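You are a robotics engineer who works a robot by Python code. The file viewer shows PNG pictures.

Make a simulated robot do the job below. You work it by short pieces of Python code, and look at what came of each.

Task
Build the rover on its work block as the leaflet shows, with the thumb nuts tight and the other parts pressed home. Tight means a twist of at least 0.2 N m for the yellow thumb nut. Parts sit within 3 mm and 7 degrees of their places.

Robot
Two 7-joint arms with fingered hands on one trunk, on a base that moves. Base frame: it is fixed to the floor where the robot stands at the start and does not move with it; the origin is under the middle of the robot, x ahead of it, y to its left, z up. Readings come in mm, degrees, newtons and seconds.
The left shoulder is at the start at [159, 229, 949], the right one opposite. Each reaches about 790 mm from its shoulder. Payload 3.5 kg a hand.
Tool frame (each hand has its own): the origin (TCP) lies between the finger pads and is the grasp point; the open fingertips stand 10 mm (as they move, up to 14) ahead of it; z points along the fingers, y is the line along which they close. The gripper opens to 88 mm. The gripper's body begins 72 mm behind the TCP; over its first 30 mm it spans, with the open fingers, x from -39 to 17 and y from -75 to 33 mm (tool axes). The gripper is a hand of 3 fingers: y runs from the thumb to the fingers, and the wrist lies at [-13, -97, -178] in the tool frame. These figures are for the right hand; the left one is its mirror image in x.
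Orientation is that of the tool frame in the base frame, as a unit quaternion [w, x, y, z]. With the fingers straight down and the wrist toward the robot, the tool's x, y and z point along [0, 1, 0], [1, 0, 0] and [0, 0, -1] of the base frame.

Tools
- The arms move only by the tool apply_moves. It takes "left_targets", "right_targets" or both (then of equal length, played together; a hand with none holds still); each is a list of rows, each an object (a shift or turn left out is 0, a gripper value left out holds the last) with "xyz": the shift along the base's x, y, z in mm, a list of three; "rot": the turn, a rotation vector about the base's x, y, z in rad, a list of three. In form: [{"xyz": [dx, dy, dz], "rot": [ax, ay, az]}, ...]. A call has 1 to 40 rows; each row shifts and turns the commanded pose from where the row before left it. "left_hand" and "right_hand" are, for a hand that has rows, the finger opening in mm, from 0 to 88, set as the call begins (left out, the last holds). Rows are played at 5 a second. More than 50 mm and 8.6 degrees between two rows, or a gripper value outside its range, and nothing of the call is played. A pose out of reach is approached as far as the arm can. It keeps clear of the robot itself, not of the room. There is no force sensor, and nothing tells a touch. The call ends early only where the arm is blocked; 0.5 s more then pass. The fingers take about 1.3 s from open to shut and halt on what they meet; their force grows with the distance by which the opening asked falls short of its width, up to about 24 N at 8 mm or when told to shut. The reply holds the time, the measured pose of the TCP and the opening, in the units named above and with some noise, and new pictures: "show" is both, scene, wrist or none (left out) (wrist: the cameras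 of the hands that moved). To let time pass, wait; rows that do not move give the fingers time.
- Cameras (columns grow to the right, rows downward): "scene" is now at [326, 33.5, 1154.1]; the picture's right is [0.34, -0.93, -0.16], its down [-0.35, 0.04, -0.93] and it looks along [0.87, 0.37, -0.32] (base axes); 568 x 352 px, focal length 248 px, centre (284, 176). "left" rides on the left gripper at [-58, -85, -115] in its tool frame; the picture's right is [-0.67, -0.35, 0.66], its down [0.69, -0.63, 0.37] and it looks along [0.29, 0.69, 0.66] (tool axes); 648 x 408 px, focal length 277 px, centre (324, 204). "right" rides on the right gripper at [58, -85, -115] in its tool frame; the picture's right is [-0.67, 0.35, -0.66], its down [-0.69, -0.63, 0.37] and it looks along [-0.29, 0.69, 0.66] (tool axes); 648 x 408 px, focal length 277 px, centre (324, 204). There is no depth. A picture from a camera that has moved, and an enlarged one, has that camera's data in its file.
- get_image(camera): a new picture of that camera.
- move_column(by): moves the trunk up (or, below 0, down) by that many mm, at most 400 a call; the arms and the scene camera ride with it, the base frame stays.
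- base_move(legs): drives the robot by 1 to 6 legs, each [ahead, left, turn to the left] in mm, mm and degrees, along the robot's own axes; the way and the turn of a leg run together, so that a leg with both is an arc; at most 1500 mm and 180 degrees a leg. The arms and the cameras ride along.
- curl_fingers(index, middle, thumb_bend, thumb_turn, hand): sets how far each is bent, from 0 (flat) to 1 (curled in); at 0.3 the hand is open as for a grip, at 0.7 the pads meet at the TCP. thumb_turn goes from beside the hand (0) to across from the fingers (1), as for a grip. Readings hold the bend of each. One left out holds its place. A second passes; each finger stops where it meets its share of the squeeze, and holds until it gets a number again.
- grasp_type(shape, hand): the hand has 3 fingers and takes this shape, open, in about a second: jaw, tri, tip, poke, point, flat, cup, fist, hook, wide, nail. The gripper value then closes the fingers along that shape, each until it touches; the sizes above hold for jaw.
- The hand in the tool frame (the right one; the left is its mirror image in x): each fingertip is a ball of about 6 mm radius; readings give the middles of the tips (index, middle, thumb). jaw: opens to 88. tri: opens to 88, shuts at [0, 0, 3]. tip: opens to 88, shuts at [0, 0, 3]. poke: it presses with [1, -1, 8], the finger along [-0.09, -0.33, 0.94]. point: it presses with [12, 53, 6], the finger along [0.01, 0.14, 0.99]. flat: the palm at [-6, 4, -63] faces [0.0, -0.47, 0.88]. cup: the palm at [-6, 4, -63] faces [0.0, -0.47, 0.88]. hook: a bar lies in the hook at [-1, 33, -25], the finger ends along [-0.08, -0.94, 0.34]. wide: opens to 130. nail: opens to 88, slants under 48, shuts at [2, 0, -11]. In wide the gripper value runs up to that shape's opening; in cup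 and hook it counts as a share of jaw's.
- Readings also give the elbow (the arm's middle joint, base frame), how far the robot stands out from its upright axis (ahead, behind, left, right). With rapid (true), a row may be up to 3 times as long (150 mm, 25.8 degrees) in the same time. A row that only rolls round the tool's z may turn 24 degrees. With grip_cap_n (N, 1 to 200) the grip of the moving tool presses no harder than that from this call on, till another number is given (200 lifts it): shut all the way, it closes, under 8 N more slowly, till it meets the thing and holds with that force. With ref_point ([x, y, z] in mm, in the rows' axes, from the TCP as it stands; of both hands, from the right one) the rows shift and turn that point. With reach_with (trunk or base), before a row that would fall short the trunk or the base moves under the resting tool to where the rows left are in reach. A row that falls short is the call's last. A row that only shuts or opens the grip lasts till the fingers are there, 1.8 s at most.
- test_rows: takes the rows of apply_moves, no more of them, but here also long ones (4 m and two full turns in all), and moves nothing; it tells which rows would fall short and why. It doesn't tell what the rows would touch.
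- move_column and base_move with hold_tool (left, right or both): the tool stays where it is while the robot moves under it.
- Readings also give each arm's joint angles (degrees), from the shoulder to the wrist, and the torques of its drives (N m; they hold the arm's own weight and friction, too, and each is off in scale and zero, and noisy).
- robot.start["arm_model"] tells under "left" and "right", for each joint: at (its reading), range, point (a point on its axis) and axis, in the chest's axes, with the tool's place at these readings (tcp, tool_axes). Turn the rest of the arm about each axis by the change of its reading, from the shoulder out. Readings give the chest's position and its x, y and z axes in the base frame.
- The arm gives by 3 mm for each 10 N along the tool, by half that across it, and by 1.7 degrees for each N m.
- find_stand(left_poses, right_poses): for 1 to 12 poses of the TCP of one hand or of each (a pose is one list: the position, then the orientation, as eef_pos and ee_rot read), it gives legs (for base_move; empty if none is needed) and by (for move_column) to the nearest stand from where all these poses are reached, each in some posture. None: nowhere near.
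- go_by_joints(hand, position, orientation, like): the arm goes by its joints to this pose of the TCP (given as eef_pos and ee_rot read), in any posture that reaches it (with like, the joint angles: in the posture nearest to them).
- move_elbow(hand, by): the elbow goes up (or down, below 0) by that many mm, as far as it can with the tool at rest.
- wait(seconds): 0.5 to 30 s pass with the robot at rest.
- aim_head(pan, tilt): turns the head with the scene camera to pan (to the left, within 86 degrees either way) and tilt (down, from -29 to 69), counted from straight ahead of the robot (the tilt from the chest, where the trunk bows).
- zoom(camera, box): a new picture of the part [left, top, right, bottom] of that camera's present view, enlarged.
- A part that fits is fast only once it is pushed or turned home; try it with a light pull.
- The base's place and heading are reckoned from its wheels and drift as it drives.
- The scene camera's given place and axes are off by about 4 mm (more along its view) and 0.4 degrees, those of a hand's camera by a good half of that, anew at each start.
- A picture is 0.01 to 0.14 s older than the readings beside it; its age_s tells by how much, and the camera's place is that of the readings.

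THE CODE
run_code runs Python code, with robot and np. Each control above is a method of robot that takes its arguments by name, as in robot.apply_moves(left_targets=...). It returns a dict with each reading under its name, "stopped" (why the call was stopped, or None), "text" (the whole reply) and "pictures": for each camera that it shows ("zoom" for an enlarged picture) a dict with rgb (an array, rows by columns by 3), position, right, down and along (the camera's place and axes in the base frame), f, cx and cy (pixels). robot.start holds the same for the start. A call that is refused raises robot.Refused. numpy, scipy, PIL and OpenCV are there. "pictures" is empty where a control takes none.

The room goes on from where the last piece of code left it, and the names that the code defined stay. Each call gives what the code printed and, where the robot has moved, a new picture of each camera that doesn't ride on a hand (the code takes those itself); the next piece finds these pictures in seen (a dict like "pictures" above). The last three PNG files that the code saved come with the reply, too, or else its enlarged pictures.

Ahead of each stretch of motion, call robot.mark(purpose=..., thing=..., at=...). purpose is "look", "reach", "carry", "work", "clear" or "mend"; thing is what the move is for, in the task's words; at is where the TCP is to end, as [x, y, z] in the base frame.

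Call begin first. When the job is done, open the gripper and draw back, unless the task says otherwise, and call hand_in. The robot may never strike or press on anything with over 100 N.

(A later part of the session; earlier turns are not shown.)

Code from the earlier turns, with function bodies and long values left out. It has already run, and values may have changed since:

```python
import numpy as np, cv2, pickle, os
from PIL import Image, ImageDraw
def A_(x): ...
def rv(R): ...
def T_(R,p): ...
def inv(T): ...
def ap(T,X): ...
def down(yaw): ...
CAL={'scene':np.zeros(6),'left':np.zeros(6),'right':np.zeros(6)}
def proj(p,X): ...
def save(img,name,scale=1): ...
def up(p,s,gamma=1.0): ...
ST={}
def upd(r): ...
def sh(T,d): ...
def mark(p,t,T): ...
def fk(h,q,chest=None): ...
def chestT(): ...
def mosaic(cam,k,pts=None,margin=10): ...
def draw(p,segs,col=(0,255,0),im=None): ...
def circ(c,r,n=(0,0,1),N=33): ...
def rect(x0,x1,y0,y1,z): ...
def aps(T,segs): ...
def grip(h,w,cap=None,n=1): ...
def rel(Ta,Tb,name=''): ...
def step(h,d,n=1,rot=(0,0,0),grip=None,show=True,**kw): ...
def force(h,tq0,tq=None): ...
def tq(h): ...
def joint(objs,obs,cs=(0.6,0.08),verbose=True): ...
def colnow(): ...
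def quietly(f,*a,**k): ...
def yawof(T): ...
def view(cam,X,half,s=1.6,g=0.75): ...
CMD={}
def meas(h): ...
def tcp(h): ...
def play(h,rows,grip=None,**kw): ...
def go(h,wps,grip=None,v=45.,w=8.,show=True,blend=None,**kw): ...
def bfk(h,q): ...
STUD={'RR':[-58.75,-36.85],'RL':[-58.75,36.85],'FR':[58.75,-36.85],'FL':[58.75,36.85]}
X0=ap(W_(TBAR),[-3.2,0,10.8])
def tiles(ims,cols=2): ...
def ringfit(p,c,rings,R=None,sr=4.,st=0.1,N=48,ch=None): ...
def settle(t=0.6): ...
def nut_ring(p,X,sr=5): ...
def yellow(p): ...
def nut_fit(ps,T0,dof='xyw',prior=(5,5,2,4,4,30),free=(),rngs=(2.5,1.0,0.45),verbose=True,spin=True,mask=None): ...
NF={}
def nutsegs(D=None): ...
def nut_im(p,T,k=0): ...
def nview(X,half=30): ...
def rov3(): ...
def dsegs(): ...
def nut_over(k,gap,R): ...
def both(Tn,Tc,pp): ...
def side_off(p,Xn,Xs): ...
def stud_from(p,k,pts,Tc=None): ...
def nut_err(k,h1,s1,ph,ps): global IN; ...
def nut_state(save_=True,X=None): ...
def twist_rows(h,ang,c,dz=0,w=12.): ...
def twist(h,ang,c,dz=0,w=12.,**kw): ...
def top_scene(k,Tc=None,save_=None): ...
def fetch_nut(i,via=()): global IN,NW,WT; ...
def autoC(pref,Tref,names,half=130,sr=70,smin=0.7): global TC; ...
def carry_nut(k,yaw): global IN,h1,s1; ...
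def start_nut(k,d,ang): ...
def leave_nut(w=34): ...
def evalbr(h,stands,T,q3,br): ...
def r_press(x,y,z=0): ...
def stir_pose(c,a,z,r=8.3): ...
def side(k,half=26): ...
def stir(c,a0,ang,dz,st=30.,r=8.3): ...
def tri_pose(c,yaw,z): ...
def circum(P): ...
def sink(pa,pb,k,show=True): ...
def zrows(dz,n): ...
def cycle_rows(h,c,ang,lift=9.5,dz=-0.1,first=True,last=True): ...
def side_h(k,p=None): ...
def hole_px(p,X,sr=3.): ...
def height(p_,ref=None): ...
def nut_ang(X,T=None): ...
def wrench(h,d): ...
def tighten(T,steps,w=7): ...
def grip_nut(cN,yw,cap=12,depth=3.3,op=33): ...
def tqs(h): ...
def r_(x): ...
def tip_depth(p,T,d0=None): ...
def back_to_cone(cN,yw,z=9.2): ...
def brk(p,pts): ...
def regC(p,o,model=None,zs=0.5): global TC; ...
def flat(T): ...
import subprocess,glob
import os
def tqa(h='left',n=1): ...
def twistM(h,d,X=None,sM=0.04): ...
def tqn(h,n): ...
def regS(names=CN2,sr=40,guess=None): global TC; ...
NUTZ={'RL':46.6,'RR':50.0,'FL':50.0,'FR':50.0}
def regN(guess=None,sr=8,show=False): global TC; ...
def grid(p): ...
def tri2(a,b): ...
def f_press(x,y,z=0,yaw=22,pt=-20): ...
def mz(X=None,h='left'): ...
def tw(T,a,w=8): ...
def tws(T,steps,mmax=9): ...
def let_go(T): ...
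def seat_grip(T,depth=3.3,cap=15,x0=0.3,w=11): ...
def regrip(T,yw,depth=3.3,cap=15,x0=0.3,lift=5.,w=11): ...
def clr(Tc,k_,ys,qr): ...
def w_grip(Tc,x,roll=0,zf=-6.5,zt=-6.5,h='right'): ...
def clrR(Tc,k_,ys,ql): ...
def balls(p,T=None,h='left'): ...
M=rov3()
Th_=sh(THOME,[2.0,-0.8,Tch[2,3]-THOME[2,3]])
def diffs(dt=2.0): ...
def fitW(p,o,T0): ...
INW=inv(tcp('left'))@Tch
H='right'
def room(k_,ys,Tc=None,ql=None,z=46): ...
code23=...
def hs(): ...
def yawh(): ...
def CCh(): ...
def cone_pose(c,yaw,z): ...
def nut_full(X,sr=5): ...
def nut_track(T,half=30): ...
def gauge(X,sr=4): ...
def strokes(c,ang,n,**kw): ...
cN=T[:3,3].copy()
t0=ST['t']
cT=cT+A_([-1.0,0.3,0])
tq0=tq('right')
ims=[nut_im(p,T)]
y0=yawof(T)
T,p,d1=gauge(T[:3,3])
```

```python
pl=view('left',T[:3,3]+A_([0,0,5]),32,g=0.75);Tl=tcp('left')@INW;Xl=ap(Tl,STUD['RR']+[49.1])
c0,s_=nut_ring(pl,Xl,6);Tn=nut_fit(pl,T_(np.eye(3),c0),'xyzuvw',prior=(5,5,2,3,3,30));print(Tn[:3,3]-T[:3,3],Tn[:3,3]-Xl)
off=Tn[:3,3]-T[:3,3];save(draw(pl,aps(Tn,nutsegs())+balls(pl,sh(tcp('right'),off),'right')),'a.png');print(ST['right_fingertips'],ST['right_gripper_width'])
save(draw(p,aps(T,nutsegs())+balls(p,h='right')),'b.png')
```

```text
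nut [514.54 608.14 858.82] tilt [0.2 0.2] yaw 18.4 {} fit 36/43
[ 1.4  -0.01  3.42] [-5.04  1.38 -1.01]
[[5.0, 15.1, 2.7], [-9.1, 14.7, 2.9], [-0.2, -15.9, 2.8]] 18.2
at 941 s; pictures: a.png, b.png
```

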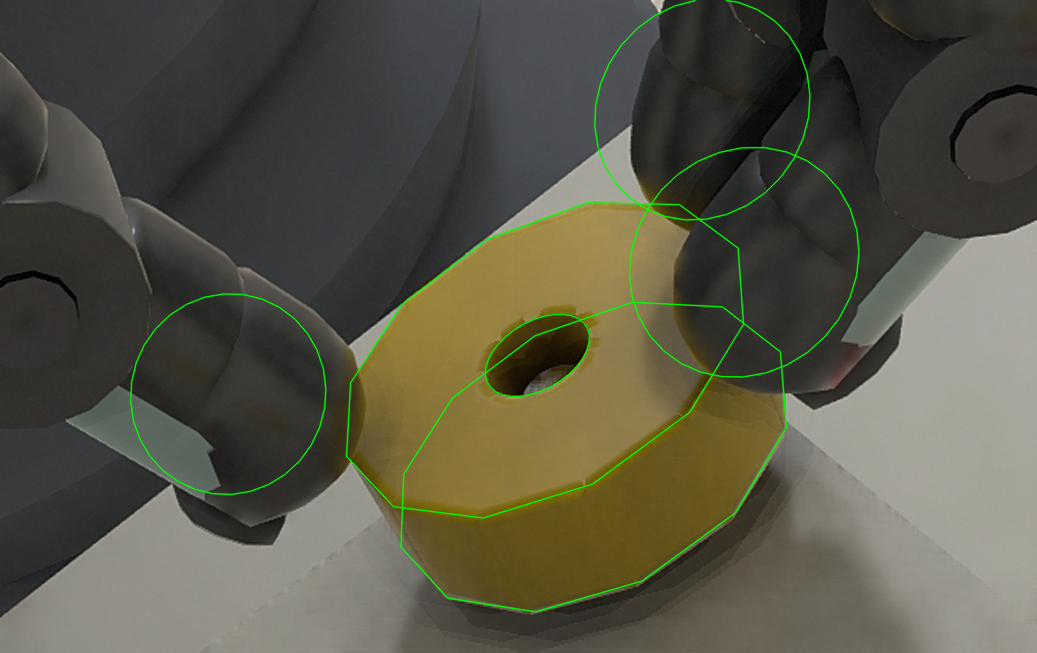

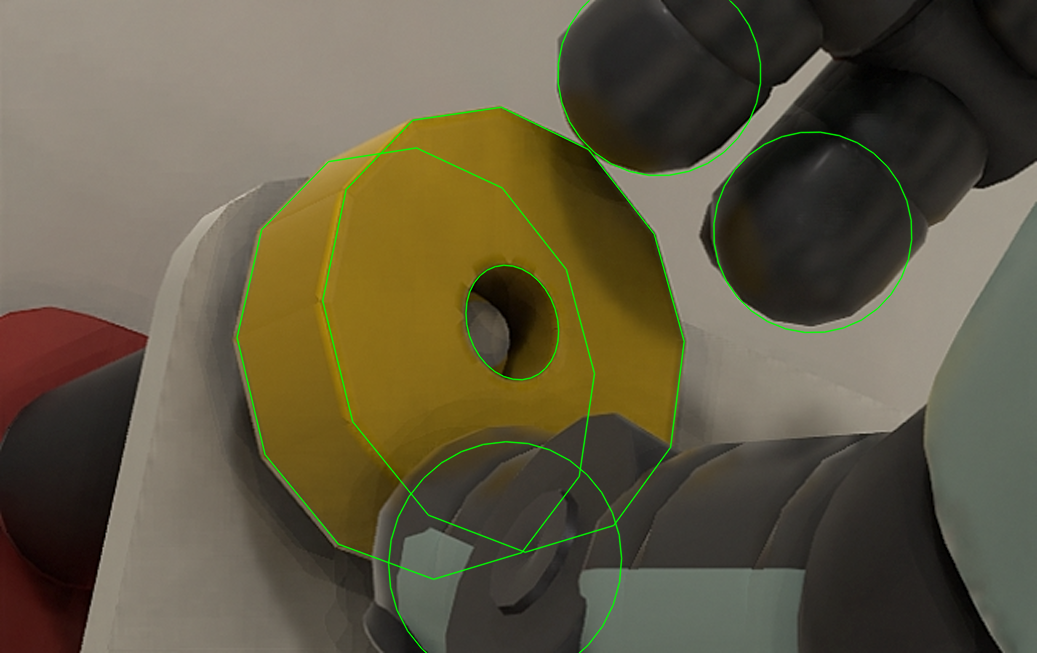

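```python
CAL['right']=CAL['right']+A_([0.13,-0.49,-2.55,0,0,0]);print(CAL['right'])
T,p,d1=gauge(T[:3,3]+A_([0,0,2]));print(T[:3,3])
def regL(sr=6):
    """the chassis from the holding hand's camera"""
    h='left' if H=='right' else 'right';T0=tcp(h)@INW;p=up(mosaic(h,2,ap(T0,rect(-85,85,-65,65,34))),1.1,0.9);o={}
    for k_ in STUD:
        M['n'+k_]=STUD[k_]+[NUTZ[k_]];X=ap(T0,M['n'+k_]);u=proj(p,X)
        if not(20<u[0]<p['rgb'].shape[1]-20 and 20<u[1]<p['rgb'].shape[0]-20): continue
        c,s=ringfit(p,X,[(3.3,0,1)],sr=sr);ring=proj(p,c+A_(circ([0,0,0],6.5,N=24))).astype(int).clip(0,A_(p['rgb'].shape[1::-1]).astype(int)-1)
        col=p['rgb'][ring[:,1],ring[:,0]].astype(float)
        if ((col[:,0]-col[:,2])>45).mean()>0.8 and s>2.5: o['n'+k_]=tuple(proj(p,c))
    U=joint({'C':dict(m=M,T=T0,prior=[8,8,1.5,1.5,1.5,6])},[(p,{'C':o})],cs=(.01,.01));Tc=U['C'][0];print(list(o));rel(Th_,Tc);return Tc,p
NUTZ['RR']=46.2+d1
Tc,pl=regL();save(draw(pl,aps(Tc,dsegs())),'a.png');print(ST['left_fingertips'],meas('left')[:3,3]-tcp('left')[:3,3])
```

```text
[-1.4  -0.9  -0.2  -0.11  0.12 -0.09]
tip depth 2.92 (38) yaw 16.1 fit 40 off [-4.   0.9 -6.4] t 941.1
[511.77 607.08 857.36]
C [555.16 551.03 810.67] [ -0.14  -0.02 -87.3 ] sd [0.65 0.89 0.33 0.8  0.95 0.43] 
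 rms 0.02 [('l0.nRR', 0.03), ('l0.nRL', 0.02), ('l0.nFL', 0.01)] cam dev [0.]
['nRR', 'nRL', 'nFL']
 offset [-4.29 -2.26  1.41] rot [-0.14 -0.02 -1.1 ]
[[-6.1, 51.3, 0.8], [10.0, 48.3, 4.1], [-0.8, -52.3, -0.4]] [ 0.2  -0.19 -0.94]
at 941 s; pictures: a.png
```

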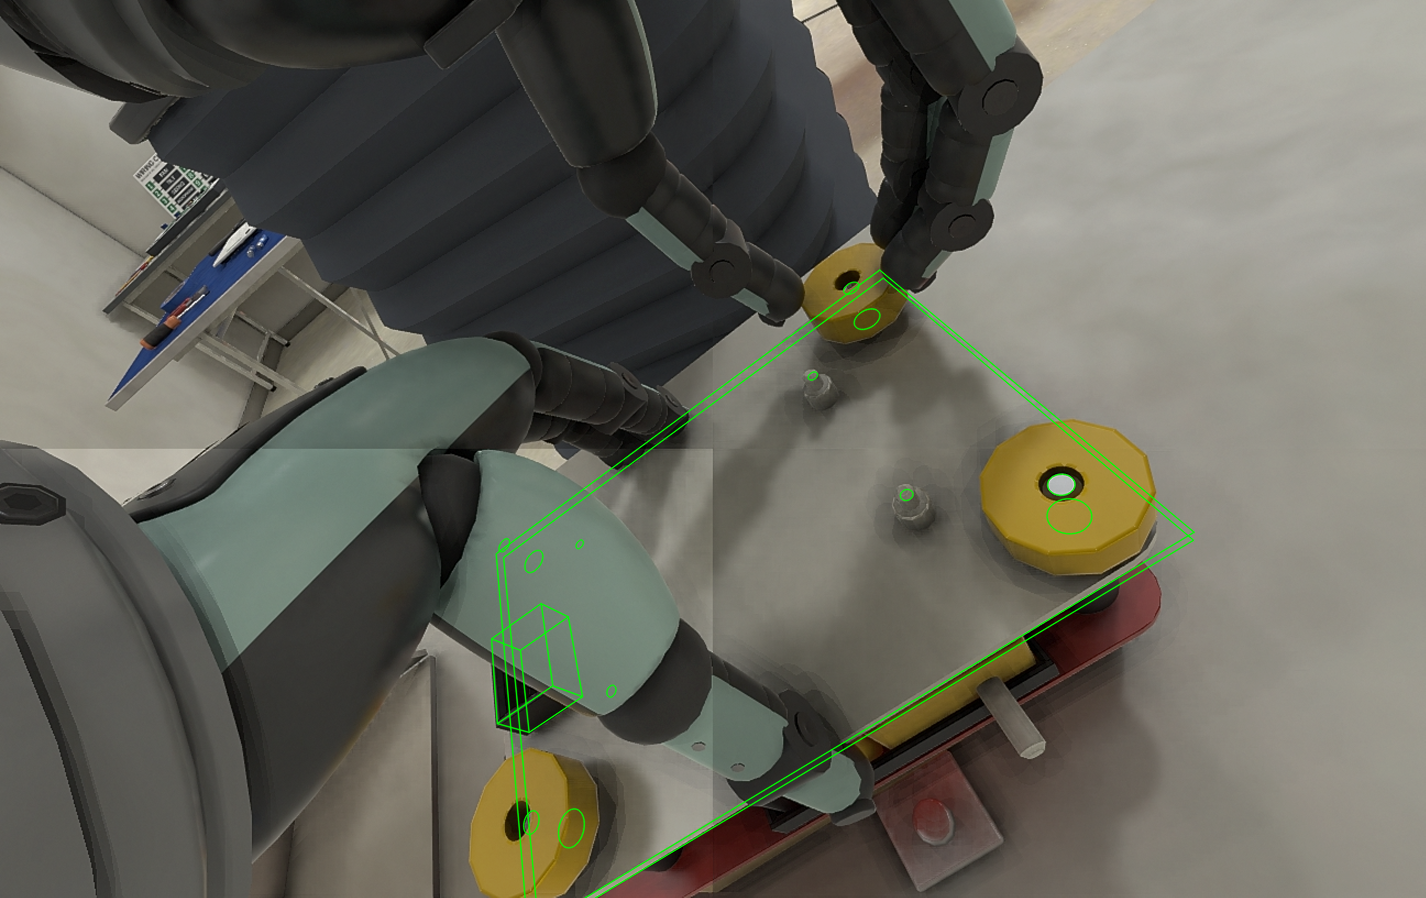

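```python
INW=inv(tcp('left'))@Tc
def recentre(T,z=8.7,f=0.85,grip=None,bias=(0,0)):
    e=T[:3,3]+A_([bias[0],bias[1],z])-ap(tcp(H),CCh());e[:2]*=f
    if np.linalg.norm(e)>0.9 or grip is not None: step(H,e,1,show=False,grip=grip)
    return ap(tcp(H),CCh())
cT=recentre(T,grip=19);settle(0.3)
strokes(cT,100,2,dz=-0.17,lift=10.4);settle(0.3);T,p,d1=gauge(T[:3,3])
play('right',cycle_rows('right',cT,100,dz=-0.17,lift=10.4,last=False));settle(0.3);T2,p2=nut_track(T);print(ap(inv(tcp('right')),T2[:3,3]).round(1),NF['score'],ST['right_fingertips']);save(nut_im(p2,T2),'a.png')
play('right',cycle_rows('right',cT,100,lift=10.4,first=False));settle(0.3);T,p,d1=gauge(T[:3,3])
```

```text
tip depth 2.60 (38) yaw 21.6 fit 36 off [-0.3 -1.4 -9.9] t 948.7
[-2.5 -0.5  2.4] 24.65894922889905 [[5.0, 15.1, 2.7], [-9.4, 15.9, 3.0], [0.0, -16.4, 3.4]]
tip depth 2.36 (46) yaw 4.1 fit 35 off [ -1.2  -0.8 -10.3] t 954.1
at 954 s; pictures: scene, a.png
```

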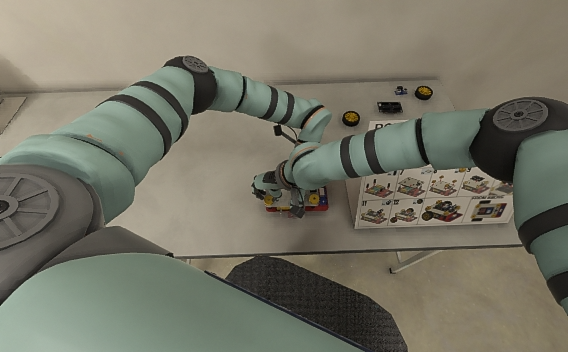

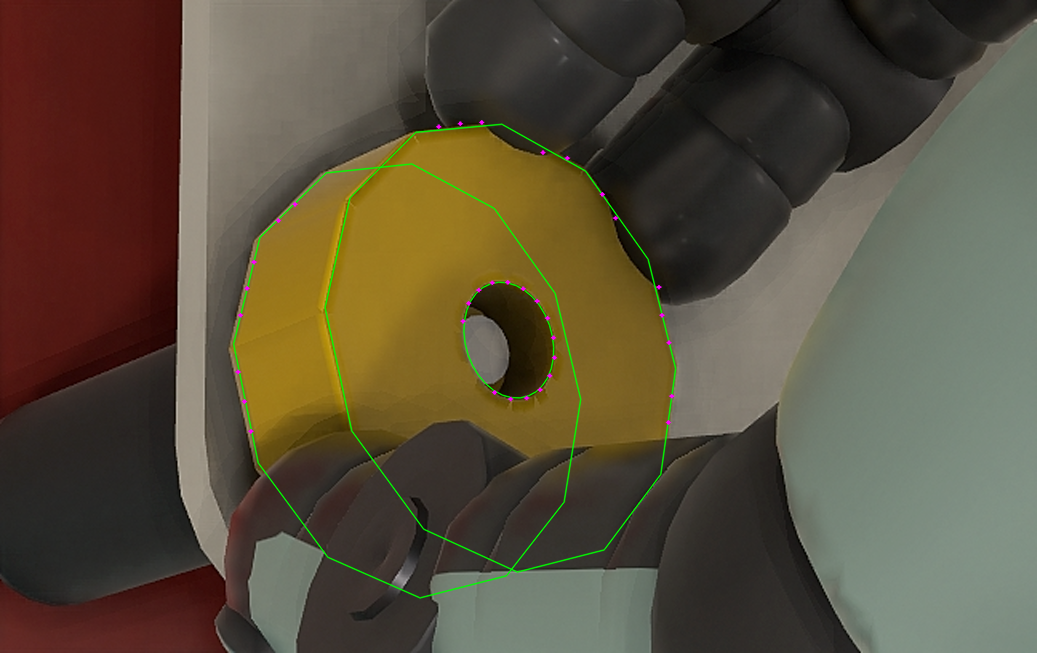

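```python
for n_,ang in ((4,100),(3,100)):
    cT=recentre(T,z=8.9,f=0.5);strokes(cT,ang,n_,dz=-0.17,lift=10.4);settle(0.3);T,p,d1=gauge(T[:3,3]-A_([0,0,0.17*n_]))
    if d1<0.9: break
save(nut_im(p,T),'a.png');NUTZ['RR']=46.2+d1;Tc,pl=regL();print(ST['left_fingertips'])
```

```text
tip depth 1.56 (57) yaw 9.0 fit 35 off [-0.6 -0.7 -8.6] t 968.4
tip depth 1.16 (66) yaw 8.8 fit 36 off [-1.9 -0.6 -8.2] t 979.1
C [556.86 553.19 810.02] [ -0.33  -0.09 -83.95] sd [0.63 0.8  0.35 0.77 1.   0.44] 
 rms 0.02 [('l0.nRR', 0.03), ('l0.nFL', 0.02), ('l0.nRL', 0.01)] cam dev [0.]
['nRR', 'nRL', 'nFL']
 offset [-6.33 -0.42  0.76] rot [-0.33 -0.1   2.25]
[[-6.6, 50.8, 2.5], [9.3, 44.1, 2.5], [-2.0, -55.6, 0.4]]
at 979 s; pictures: scene, a.png
```

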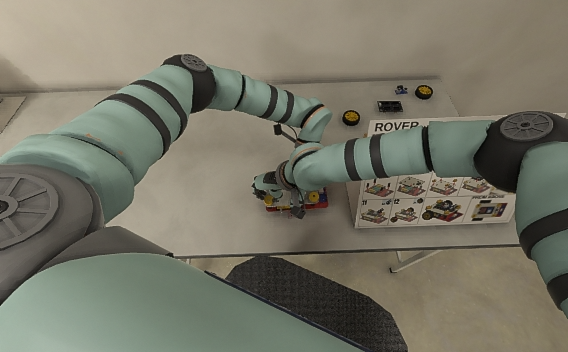

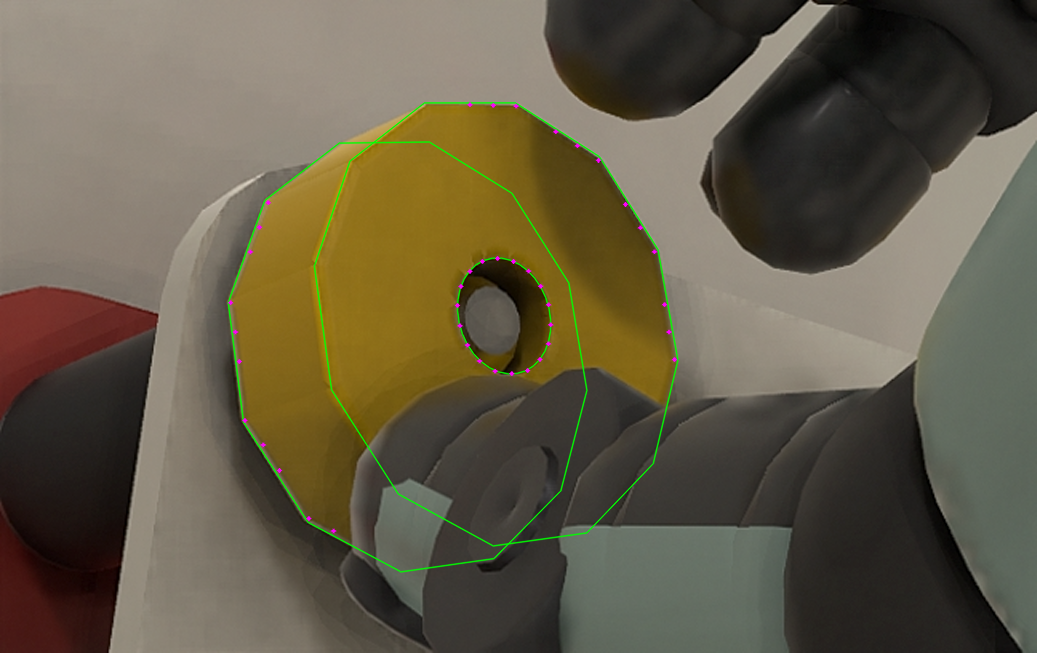

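```python
INW=inv(tcp('left'))@Tc
cT=recentre(T,z=9.0,f=0.5,bias=(2.2,0.6))
for n_ in (2,1,1,1):
    d0=d1;y0=yawof(T);strokes(cT,88,n_,dz=-0.13,lift=10.4);settle(0.3);T,p,d1=gauge(T[:3,3]-A_([0,0,0.13*n_]))
    if d1<0.62 or d0-d1<0.06*n_: break
save(nut_im(p,T),'a.png');NUTZ['RR']=46.2+d1;Tc,pl=regL();print(ST['left_fingertips'])
```

```text
camera off its commanded pose [-0.   3.   3.9] [-0.3  0.1 -0.2]
camera off its commanded pose [-0.   3.   3.9] [-0.3  0.1 -0.2]
tip depth 0.92 (54) yaw 16.4 fit 34 off [ 0.1  0.9 -7.1] t 985.6
tip depth 0.92 (58) yaw 9.0 fit 32 off [ -0.1  -0.4 -10.4] t 989.1
C [556.93 552.93 809.88] [ -0.12  -0.1  -83.79] sd [0.59 0.82 0.34 0.78 0.97 0.43] 
 rms 0.03 [('l0.nRR', 0.04), ('l0.nRL', 0.02), ('l0.nFL', 0.01)] cam dev [0.]
['nRR', 'nRL', 'nFL']
 offset [-6.07 -0.36  0.61] rot [-0.12 -0.1   2.41]
[[-4.7, 49.4, 2.4], [10.4, 44.4, 4.7], [-2.0, -55.6, 0.4]]
at 989 s; pictures: scene, a.png
```

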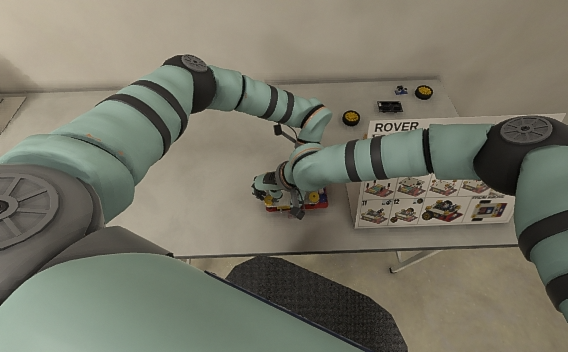

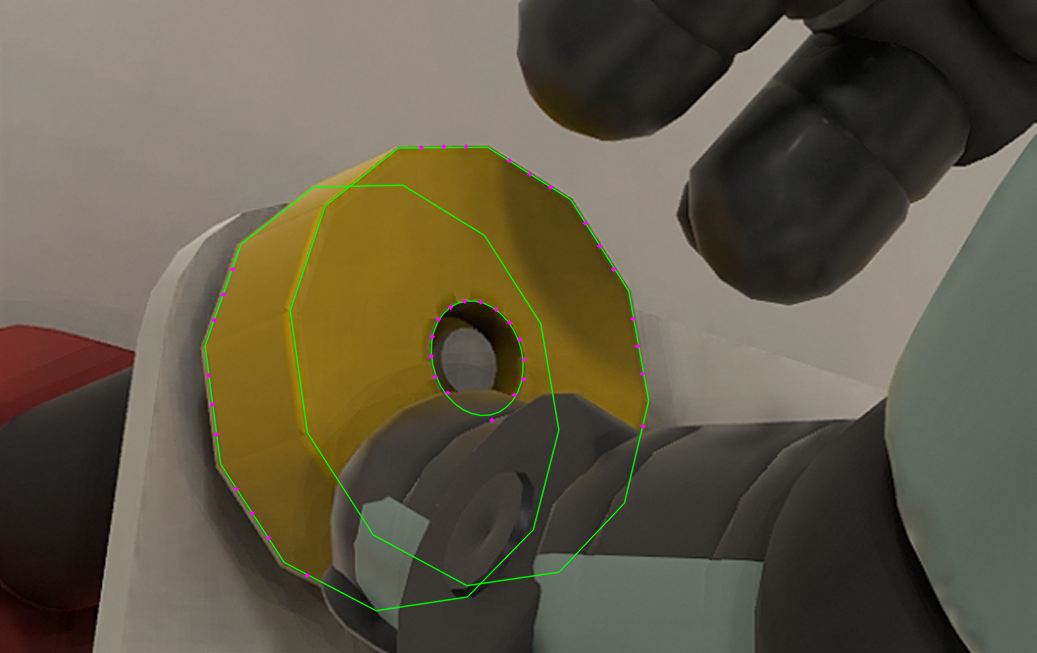

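```python
code23+='''
def mz():
    """clockwise twist about the vertical through the pinch, from the wrist drives (plus a constant of gravity)"""
    h=H;q=A_(ST[h+'_joint angles']);F,P=fk(h,q);R,t,Pp,Ax=bfk(h,q[None]);C=chestT();Ax=Ax[0]@C[:3,:3].T;X=ap(F,[X0(),0,2.7])
    J=np.c_[np.cross(Ax,(X-P)/1000),Ax];s=A_([3,3,2,2,.05,.05,.05]);A=np.r_[J/s[:,None],np.eye(6)[3:5]/1e-3];b=np.r_[tq(h)*A_([0,0,0,0,1,1,1.])/s,0,0]
    return -np.linalg.lstsq(A,b,rcond=None)[0][5]
def X0(): return -2.0 if H=='right' else 1.0
def tipsxy(): return A_(ST[H+'_fingertips'])[:,:2].tolist()
def tw(T,a,w=8):
    y0=yawof(T);twist(H,-a,T[:3,3],w=w);settle(0.3);Tn,p=nut_track(T);dy=(y0-yawof(Tn)+3)%30-3
    print('hand %.0f nut step %.1f fit %d'%(yawh(),dy,NF['score']),'in tool',ap(inv(tcp(H)),Tn[:3,3])[:2].round(1),'tips',tipsxy(),'m %.3f'%(mz()-NF['m0']));NF['dy']=dy;NF['m']=mz()-NF['m0'];return Tn,p
def seat_grip(T,depth=3.0,cap=12,w=11):
    x0=X0();T,p=nut_full(T[:3,3]);R=tcp(H)[:3,:3]
    Tg=T_(R,T[:3,3]-A_([0,0,depth])-R@A_([x0,-0.3,2.7]));e=Tg[:3,3]-tcp(H)[:3,3];Tg=sh(Tg,-0.25*e*A_([1,1,0]));go(H,[(Tg,4)],show=False);settle(0.3)
    for it in range(3):
        T,p=nut_full(T[:3,3],3);x=ap(inv(tcp(H)),T[:3,3]);print(' corr',e.round(1),'in tool',x.round(1),'yaw %.1f'%(yawof(T)%30),'depth %.2f'%tip_depth(p,T)[0],'m %.3f'%mz())
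        if abs(x[0]-x0)<1.15 and abs(x[1]+0.3)<1.7 and abs(x[2]-2.7+depth)<1.0: break
        if it==2: raise RuntimeError('off centre')
        e=R@(x-A_([x0,-0.3,2.7-depth]));step(H,e*0.75,1,show=False);settle(0.3)
    NF['m0']=mz();quietly(grip,H,w,cap,n=5);T,p=nut_track(T);x=ap(inv(tcp(H)),T[:3,3]);print(' tips',tipsxy(),'yaw %.1f'%(yawof(T)%30),'in tool',x.round(1),'m %.3f'%(mz()-NF['m0']))
    if NF['score']<17 or abs(x[0]-x0)>2.6: save(nut_im(p,T),'a.png');raise RuntimeError('bad grip')
    return T,p
def regrip(T,yw,depth=3.0,cap=12,lift=5.,w=11,op=31):
    x0=X0();T0_=tcp(H);a=yw-yawh();R=down(yw);Tg=T_(R,T[:3,3]-A_([0,0,depth])-R@A_([x0,-0.3,2.7]))
    rows=twist_rows(H,a,T0_[:3,3],0,20) if abs(a)>1 else [{'xyz':[0,0,0]}]*2;d=Tg[:3,3]-T0_[:3,3];d[2]=0;zt=max(T0_[2,3],Tg[2,3]+lift)
    rows=([{'xyz':[0,0,float(zt-T0_[2,3])]}] if zt-T0_[2,3]>0.5 else [])+[dict(r_,xyz=[float(x) for x in A_(r_['xyz'])+d/len(rows)]) for r_ in rows]
    play(H,rows,grip=op);settle(0.3);return seat_grip(T,depth,cap,w)
def tws(T,steps,mmax=9):
    for a in steps:
        T,p=tw(T,a);x=ap(inv(tcp(H)),T[:3,3])
        if NF['score']<17 or abs(x[0]-X0())>2.8 or ST[H+'_fingertips'][2][0]<-6 or NF['m']>mmax: print('stop');break
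    return T,p
def let_go(T,op=31):
    m1=mz();L1=tq(H);y0=yawof(T);quietly(grip,H,op,12);upd(robot.wait(seconds=0.5));w,_=twistM(H,L1-tq(H));T,p=nut_track(T)
    print('twist %.3f / %.3f F'%(m1-mz(),-w[5]),w[:3].round(1),'free m %.3f'%(mz()-NF['m0']),'nut back %.1f'%((yawof(T)-y0+15)%30-15),'depth %.2f'%tip_depth(p,T)[0]);return T,p
'''
open('lib23.py','w').write(code23);exec(code23)
e=meas('right')[:3,3]-tcp('right')[:3,3];print(e);CMD['right']=sh(tcp('right'),0.8*e);T=sh(T,0.8*e)
T,p=regrip(T,72)
T,p=tws(T,[24,24,24]);save(nut_im(p,T),'a.png')
```

```text
[-0.58  1.19  3.55]
 corr [ -0.7  -0.5 -13.5] in tool [-2.4 -1.1 -0.6] yaw 8.4 depth 0.84 m 0.188
 tips [[5.3, 15.2], [-8.8, 16.1], [0.2, -15.5]] yaw 7.9 in tool [-2.5 -0.1 -0.6] m 0.129
hand 48 nut step 20.1 fit 32 in tool [-2.3  0.4] tips [[5.3, 15.2], [-8.8, 16.1], [0.2, -15.5]] m 0.081
hand 24 nut step 24.8 fit 29 in tool [-1.2  0.2] tips [[5.1, 16.0], [-8.8, 16.1], [1.7, -15.9]] m 0.063
hand -0 nut step 19.5 fit 31 in tool [-1.1  0.5] tips [[6.3, 15.2], [-8.8, 16.2], [0.0, -15.7]] m 0.078
at 997 s; pictures: scene, a.png
```

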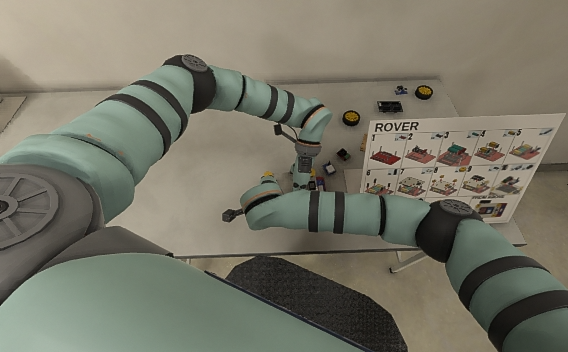

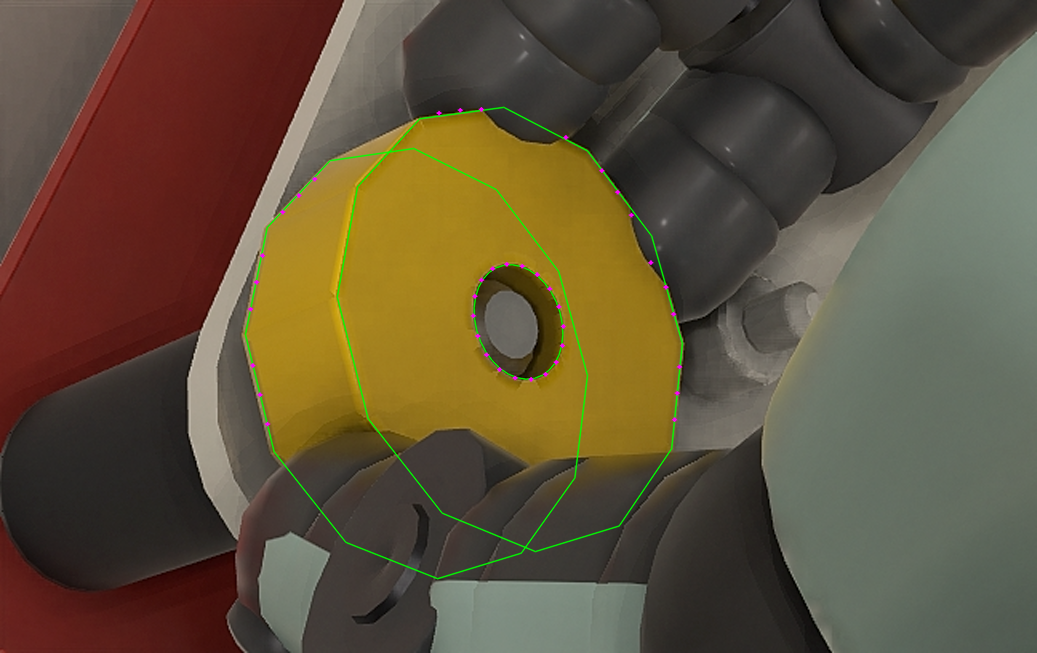

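```python
T,p=let_go(T)
T,p=regrip(T,72)
T,p=tws(T,[24,24,24]);save(nut_im(p,T),'a.png')
```

```text
twist 0.010 / 0.006 F [ 0.7 -0.7 -1.3] free m 0.068 nut back -0.3 depth 0.64
 corr [-1.1 -1.4 -5.9] in tool [-1.3 -0.3 -1.6] yaw 1.7 depth 0.64 m 0.377
 corr [-0.7  0.2  1.3] in tool [-2.5 -0.6 -0.4] yaw 2.3 depth 0.68 m 0.297
 tips [[5.3, 12.8], [-10.0, 14.6], [-0.2, -17.1]] yaw 2.8 in tool [-3.1 -0.8 -0.4] m -0.007
camera off its commanded pose [0.8 2.2 7. ] [ 0.3 -0.3 -0.5]
camera off its commanded pose [0.8 2.2 7. ] [ 0.3 -0.3 -0.5]
hand 48 nut step 14.4 fit 15 in tool [-5.7 -0.7] tips [[4.6, 7.4], [-9.9, 9.6], [-0.4, -4.3]] m -0.060
stop
at 1006 s; pictures: scene, a.png
```

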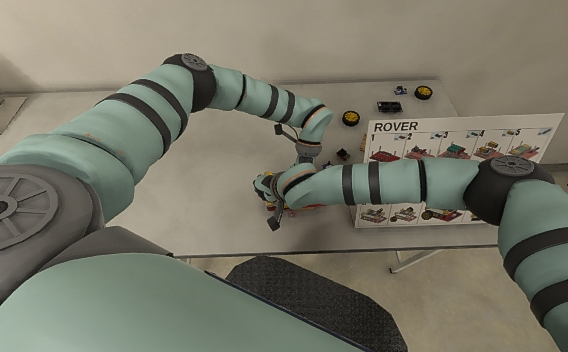

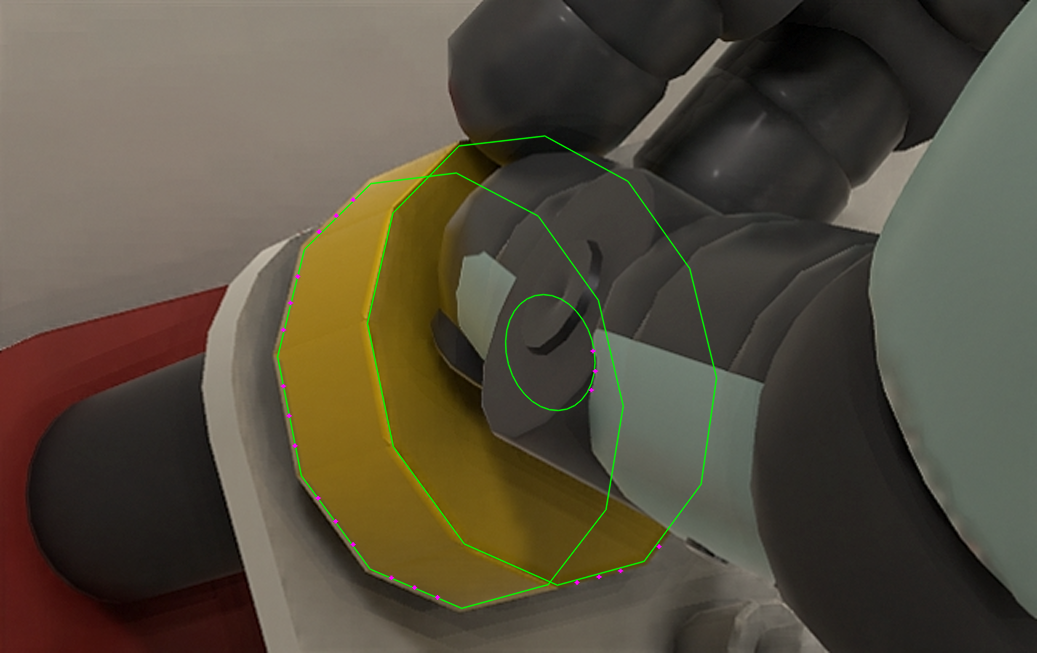

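```python
print((meas('right')[:3,3]-tcp('right')[:3,3]).round(1),ST['right_fingertips'],ST['right_gripper_width'],A_(ST['right_joint angles']).round(0))
pl=view('left',T[:3,3]+A_([0,0,5]),40,g=0.75);L1=tq('right')
play('right',zrows(15,3));upd(robot.wait(seconds=0.5));print('force before',force('right',tq('right'),L1).round(1),(meas('right')[:3,3]-tcp('right')[:3,3]).round(1),ST['right_fingertips'],ST['right_gripper_width'])
fs_=sorted(glob.glob('pics/*_zoom.png'),key=lambda f:int(os.path.basename(f).split('_')[0]));ims=[]
for f in fs_[-7:-1]:
    im=np.array(Image.open(f).convert('RGB'));cv2.putText(im,os.path.basename(f),(5,20),0,0.6,(255,0,0),2);ims.append(im)
save(tiles(ims,2),'a.png');save(pl['rgb'],'b.png');Tc,_=regL();print(ST['left_fingertips'])
```

```text
[2.5 2.  7.4] [[4.6, 7.4, 0.5], [-9.9, 9.6, 2.4], [-0.4, -4.3, -1.0]] 14.1 [ 78.   6. -98.  89.  52. -48.  67.]
camera off its commanded pose [-3.1 -3.3  3.3] [ 0.3 -1.7 -0.1]
camera off its commanded pose [-3.1 -3.3  3.3] [ 0.3 -1.7 -0.1]
force before [-1.4 -2.2 -9.4] [0.6 0.5 0.8] [[5.5, 11.2, 3.8], [-9.1, 10.9, 2.4], [0.2, -11.9, 3.1]] 9.9
camera off its commanded pose [-1.5 -2.6  3.6] [ 0.2 -0.9 -0.1]
camera off its commanded pose [-1.4 -2.6  3.5] [ 0.2 -0.9 -0.1]
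camera off its commanded pose [-1.5 -2.6  3.7] [ 0.2 -0.9 -0.1]
camera off its commanded pose [-1.4 -2.6  3.5] [ 0.2 -0.9 -0.1]
camera off its commanded pose [-1.5 -2.7  3.7] [ 0.2 -0.9 -0.1]
C [557.22 554.19 810.99] [  0.24  -0.36 -83.28] sd [0.93 1.22 0.95 1.36 1.46 0.7 ] 
 rms 0.03 [('l0.nFL', 0.04), ('l0.nRL', 0.02)] cam dev [0.]
['nRL', 'nFL']
 offset [-7.31 -0.    1.73] rot [ 0.25 -0.36  2.92]
[[-6.0, 51.5, 1.2], [9.9, 47.4, 4.1], [-2.2, -55.7, 0.1]]
at 1011 s; pictures: scene, a.png, b.png
```

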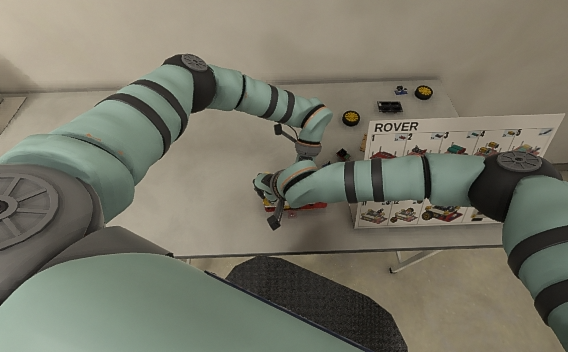

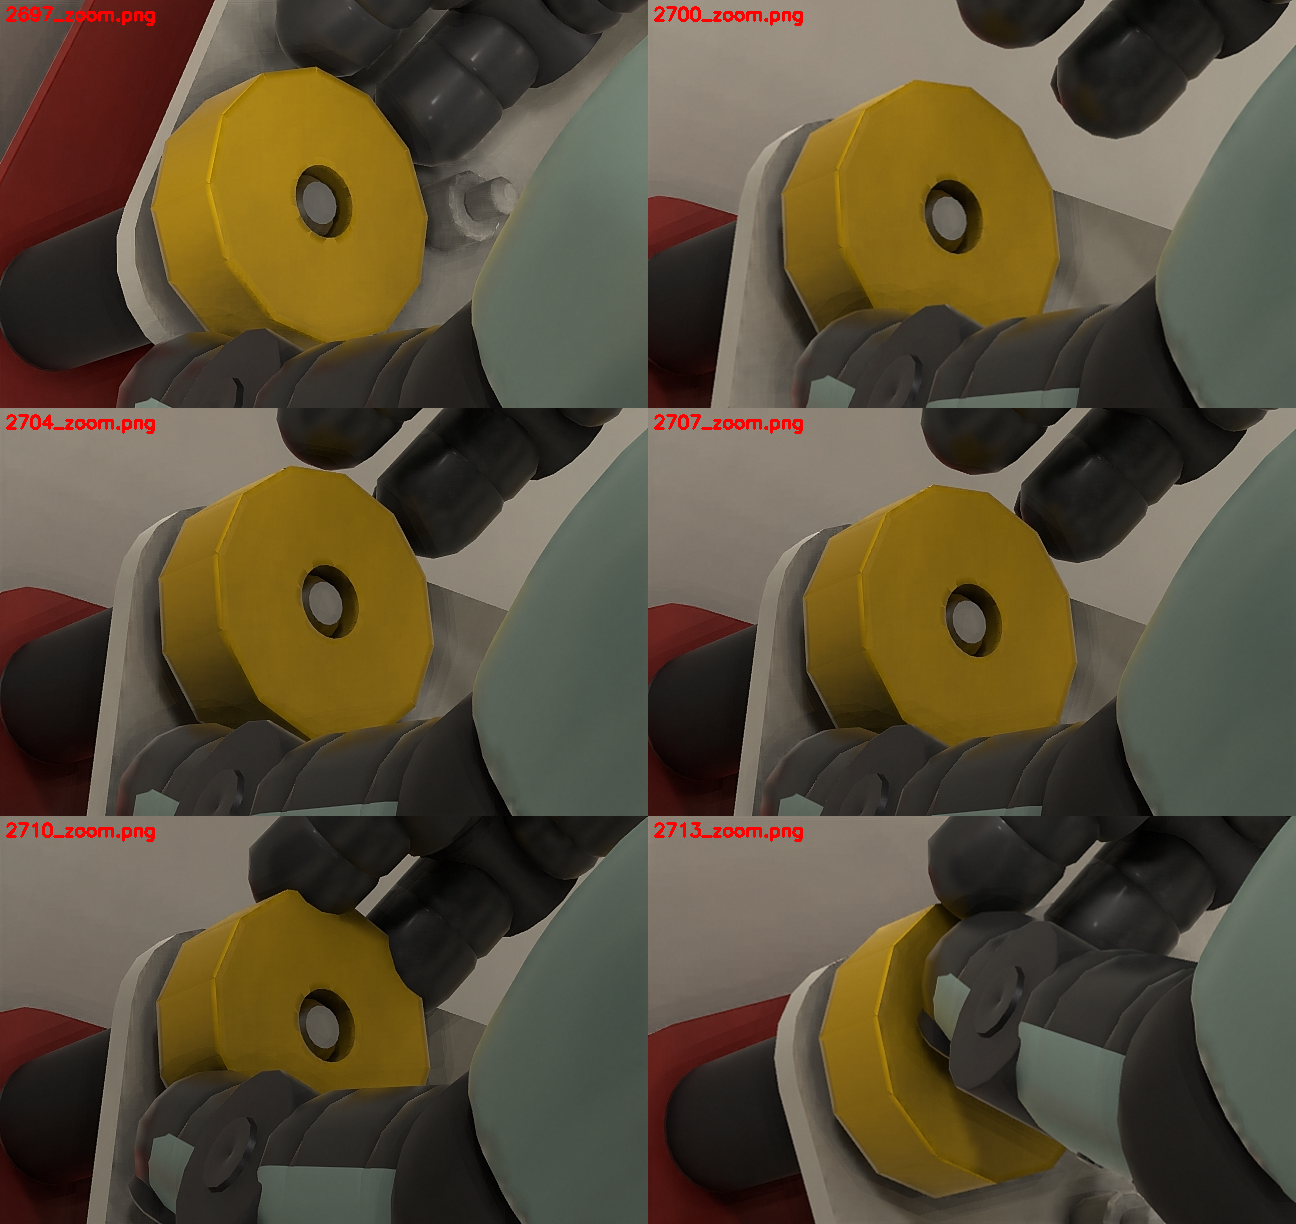

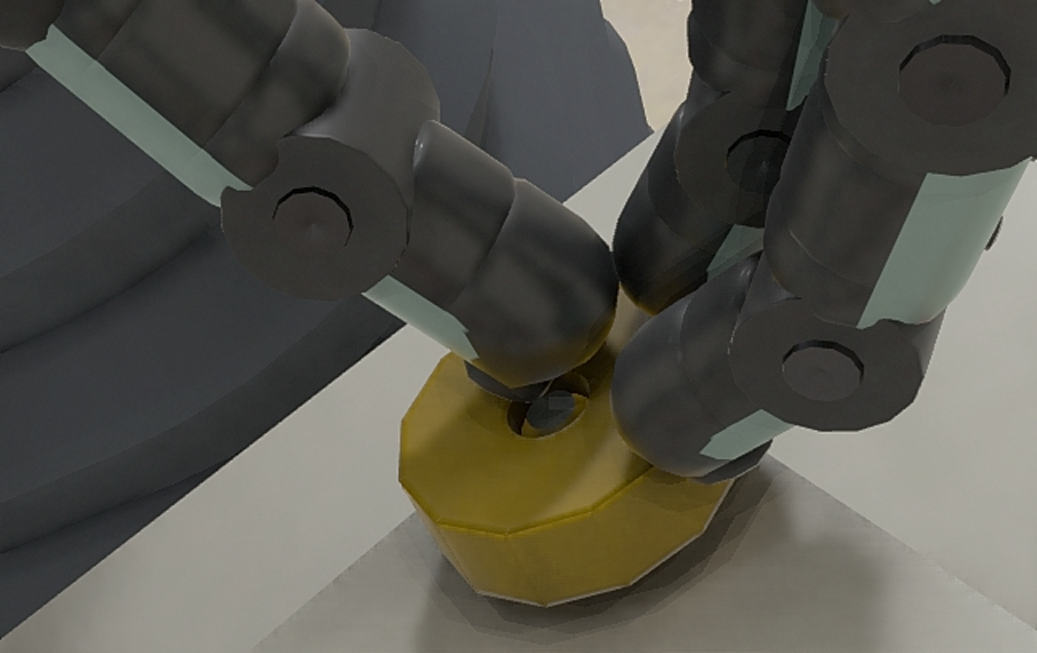

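```python
print(colnow(),chestT().round(3)[:3].tolist())
for h in ('left','right'):
    m_=meas(h);print(h,(m_[:3,3]-tcp(h)[:3,3]).round(1),np.degrees(rv(m_[:3,:3]@tcp(h)[:3,:3].T)).round(1),A_(ST[h+'_joint angles']).round(1),tq(h))
print(ST['text'][:1800] if 'text' in ST else '')
pr=up(mosaic('right',2),1.1,0.8);pl=up(mosaic('left',2),1.1,0.8);save(pr,'a.png');save(pl,'b.png')
```

```text
279.0 [[0.933, 0.356, 0.049, 142.0], [-0.355, 0.935, -0.018, 552.9], [-0.053, -0.0, 0.999, 1243.6]]
left [-0.3 -1.8  1.5] [ 0.2 -0.9 -0.1] [ 73.3  32.7 -98.6  70.4 -85.9  93.9  41.6] [10.23  3.16  1.55 -0.27 -0.03 -0.46 -0.36]
right [0.6 0.5 0.8] [-0.   0.1 -0.3] [ 78.9   6.6 -97.2  90.7  53.2 -49.1  67.5] [11.65  1.17  5.33  1.76 -0.09  0.19  0.16]

camera off its commanded pose [-1.5 -2.6  3.5] [ 0.2 -0.9 -0.1]
camera off its commanded pose [-1.5 -2.6  3.5] [ 0.2 -0.9 -0.1]
camera off its commanded pose [-1.5 -2.6  3.5] [ 0.2 -0.9 -0.1]
camera off its commanded pose [-1.5 -2.6  3.5] [ 0.2 -0.9 -0.1]
camera off its commanded pose [-1.5 -2.6  3.5] [ 0.2 -0.9 -0.1]
at 1018 s; pictures: a.png, b.png
```

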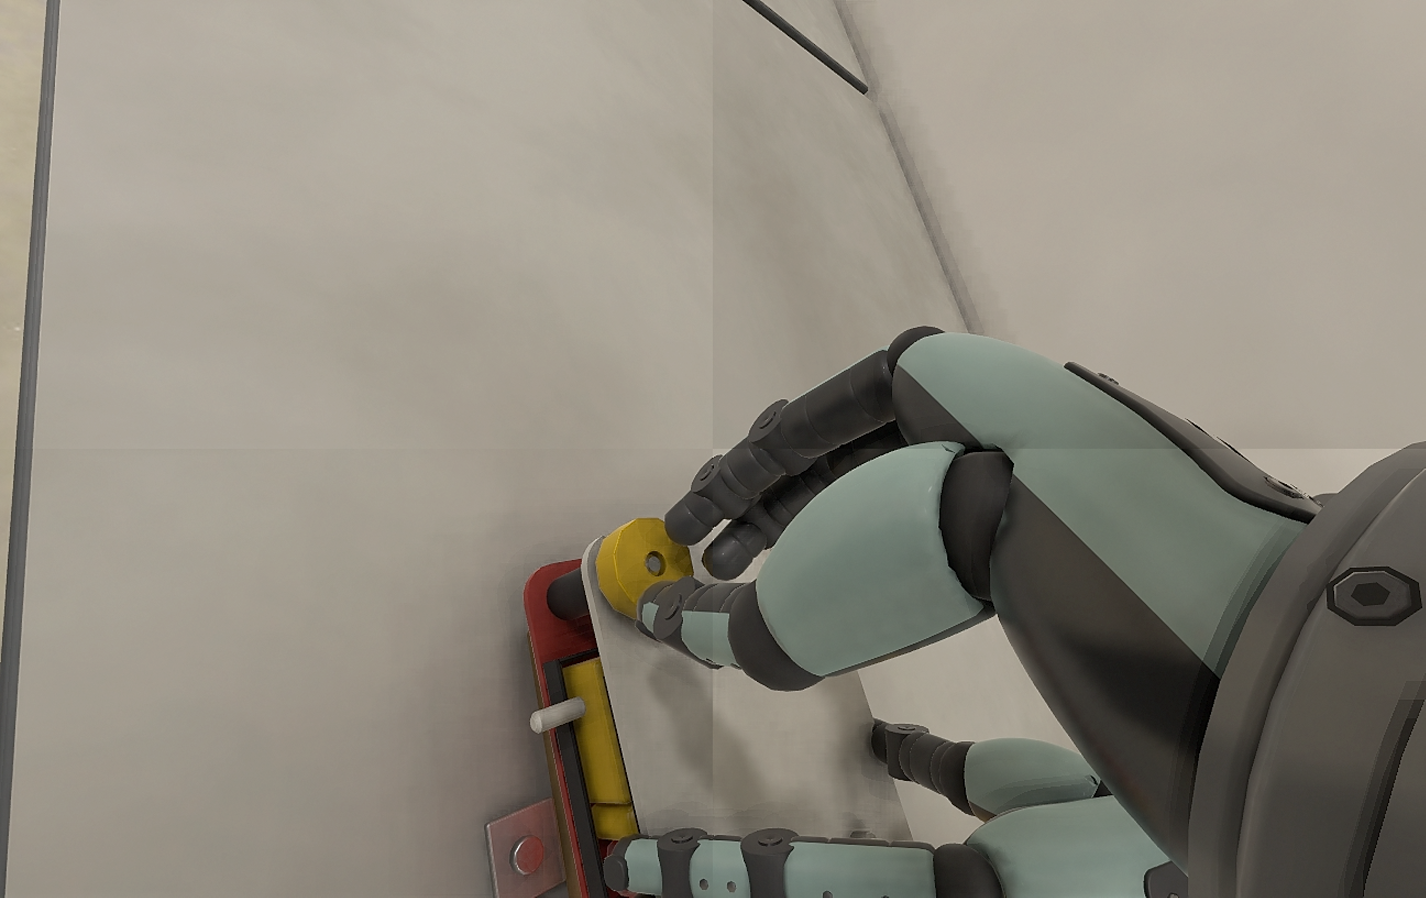

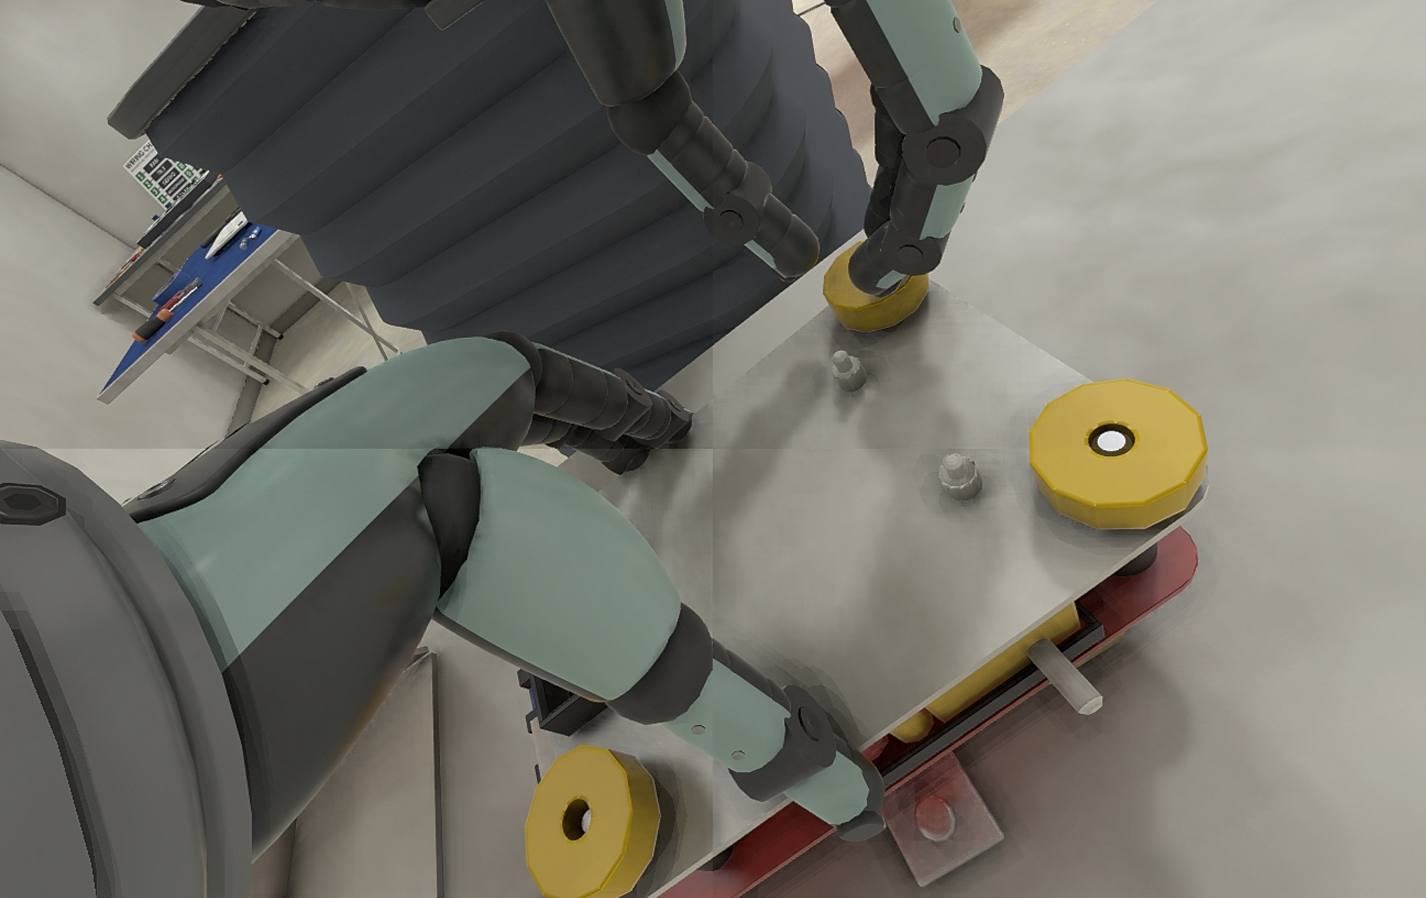

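```python
code23=code23.replace("def seat_grip(T,depth=3.0","def seat_grip(T,depth=4.2").replace("def regrip(T,yw,depth=3.0,cap=12,lift=5.","def regrip(T,yw,depth=4.2,cap=12,lift=6.").replace("abs(x[2]-2.7+depth)<1.0","-1.1<x[2]-2.7+depth<0.6").replace("twist(H,-a,T[:3,3],w=w)","twist(H,-a,T[:3,3],-0.008*a,w=w)")
open('lib23.py','w').write(code23);exec(code23)
X=ap(tcp('right'),[-3,0,14]);X[2]=T[2,3];mark('work','yellow thumb nut',X)
T,p=regrip(T_(np.eye(3),X),70)
T,p=tws(T,[16,18,18,18]);save(nut_im(p,T),'a.png')
```

```text
corr [ -3.    5.8 -16.4] in tool [-1.3  1.3 -1.4] yaw 16.6 depth 0.60 m 0.332
 tips [[5.1, 10.7], [-9.6, 11.1], [-1.6, -13.5]] yaw 24.6 in tool [ 3.5  1.2 -1.4] m -0.023
Traceback (most recent call last):
  File "code383", line 4, in <module>
    T,p=regrip(T_(np.eye(3),X),70)
        ~~~~~~^^^^^^^^^^^^^^^^^^^^
RuntimeError: bad grip
at 1026 s; pictures: scene, a.png
```

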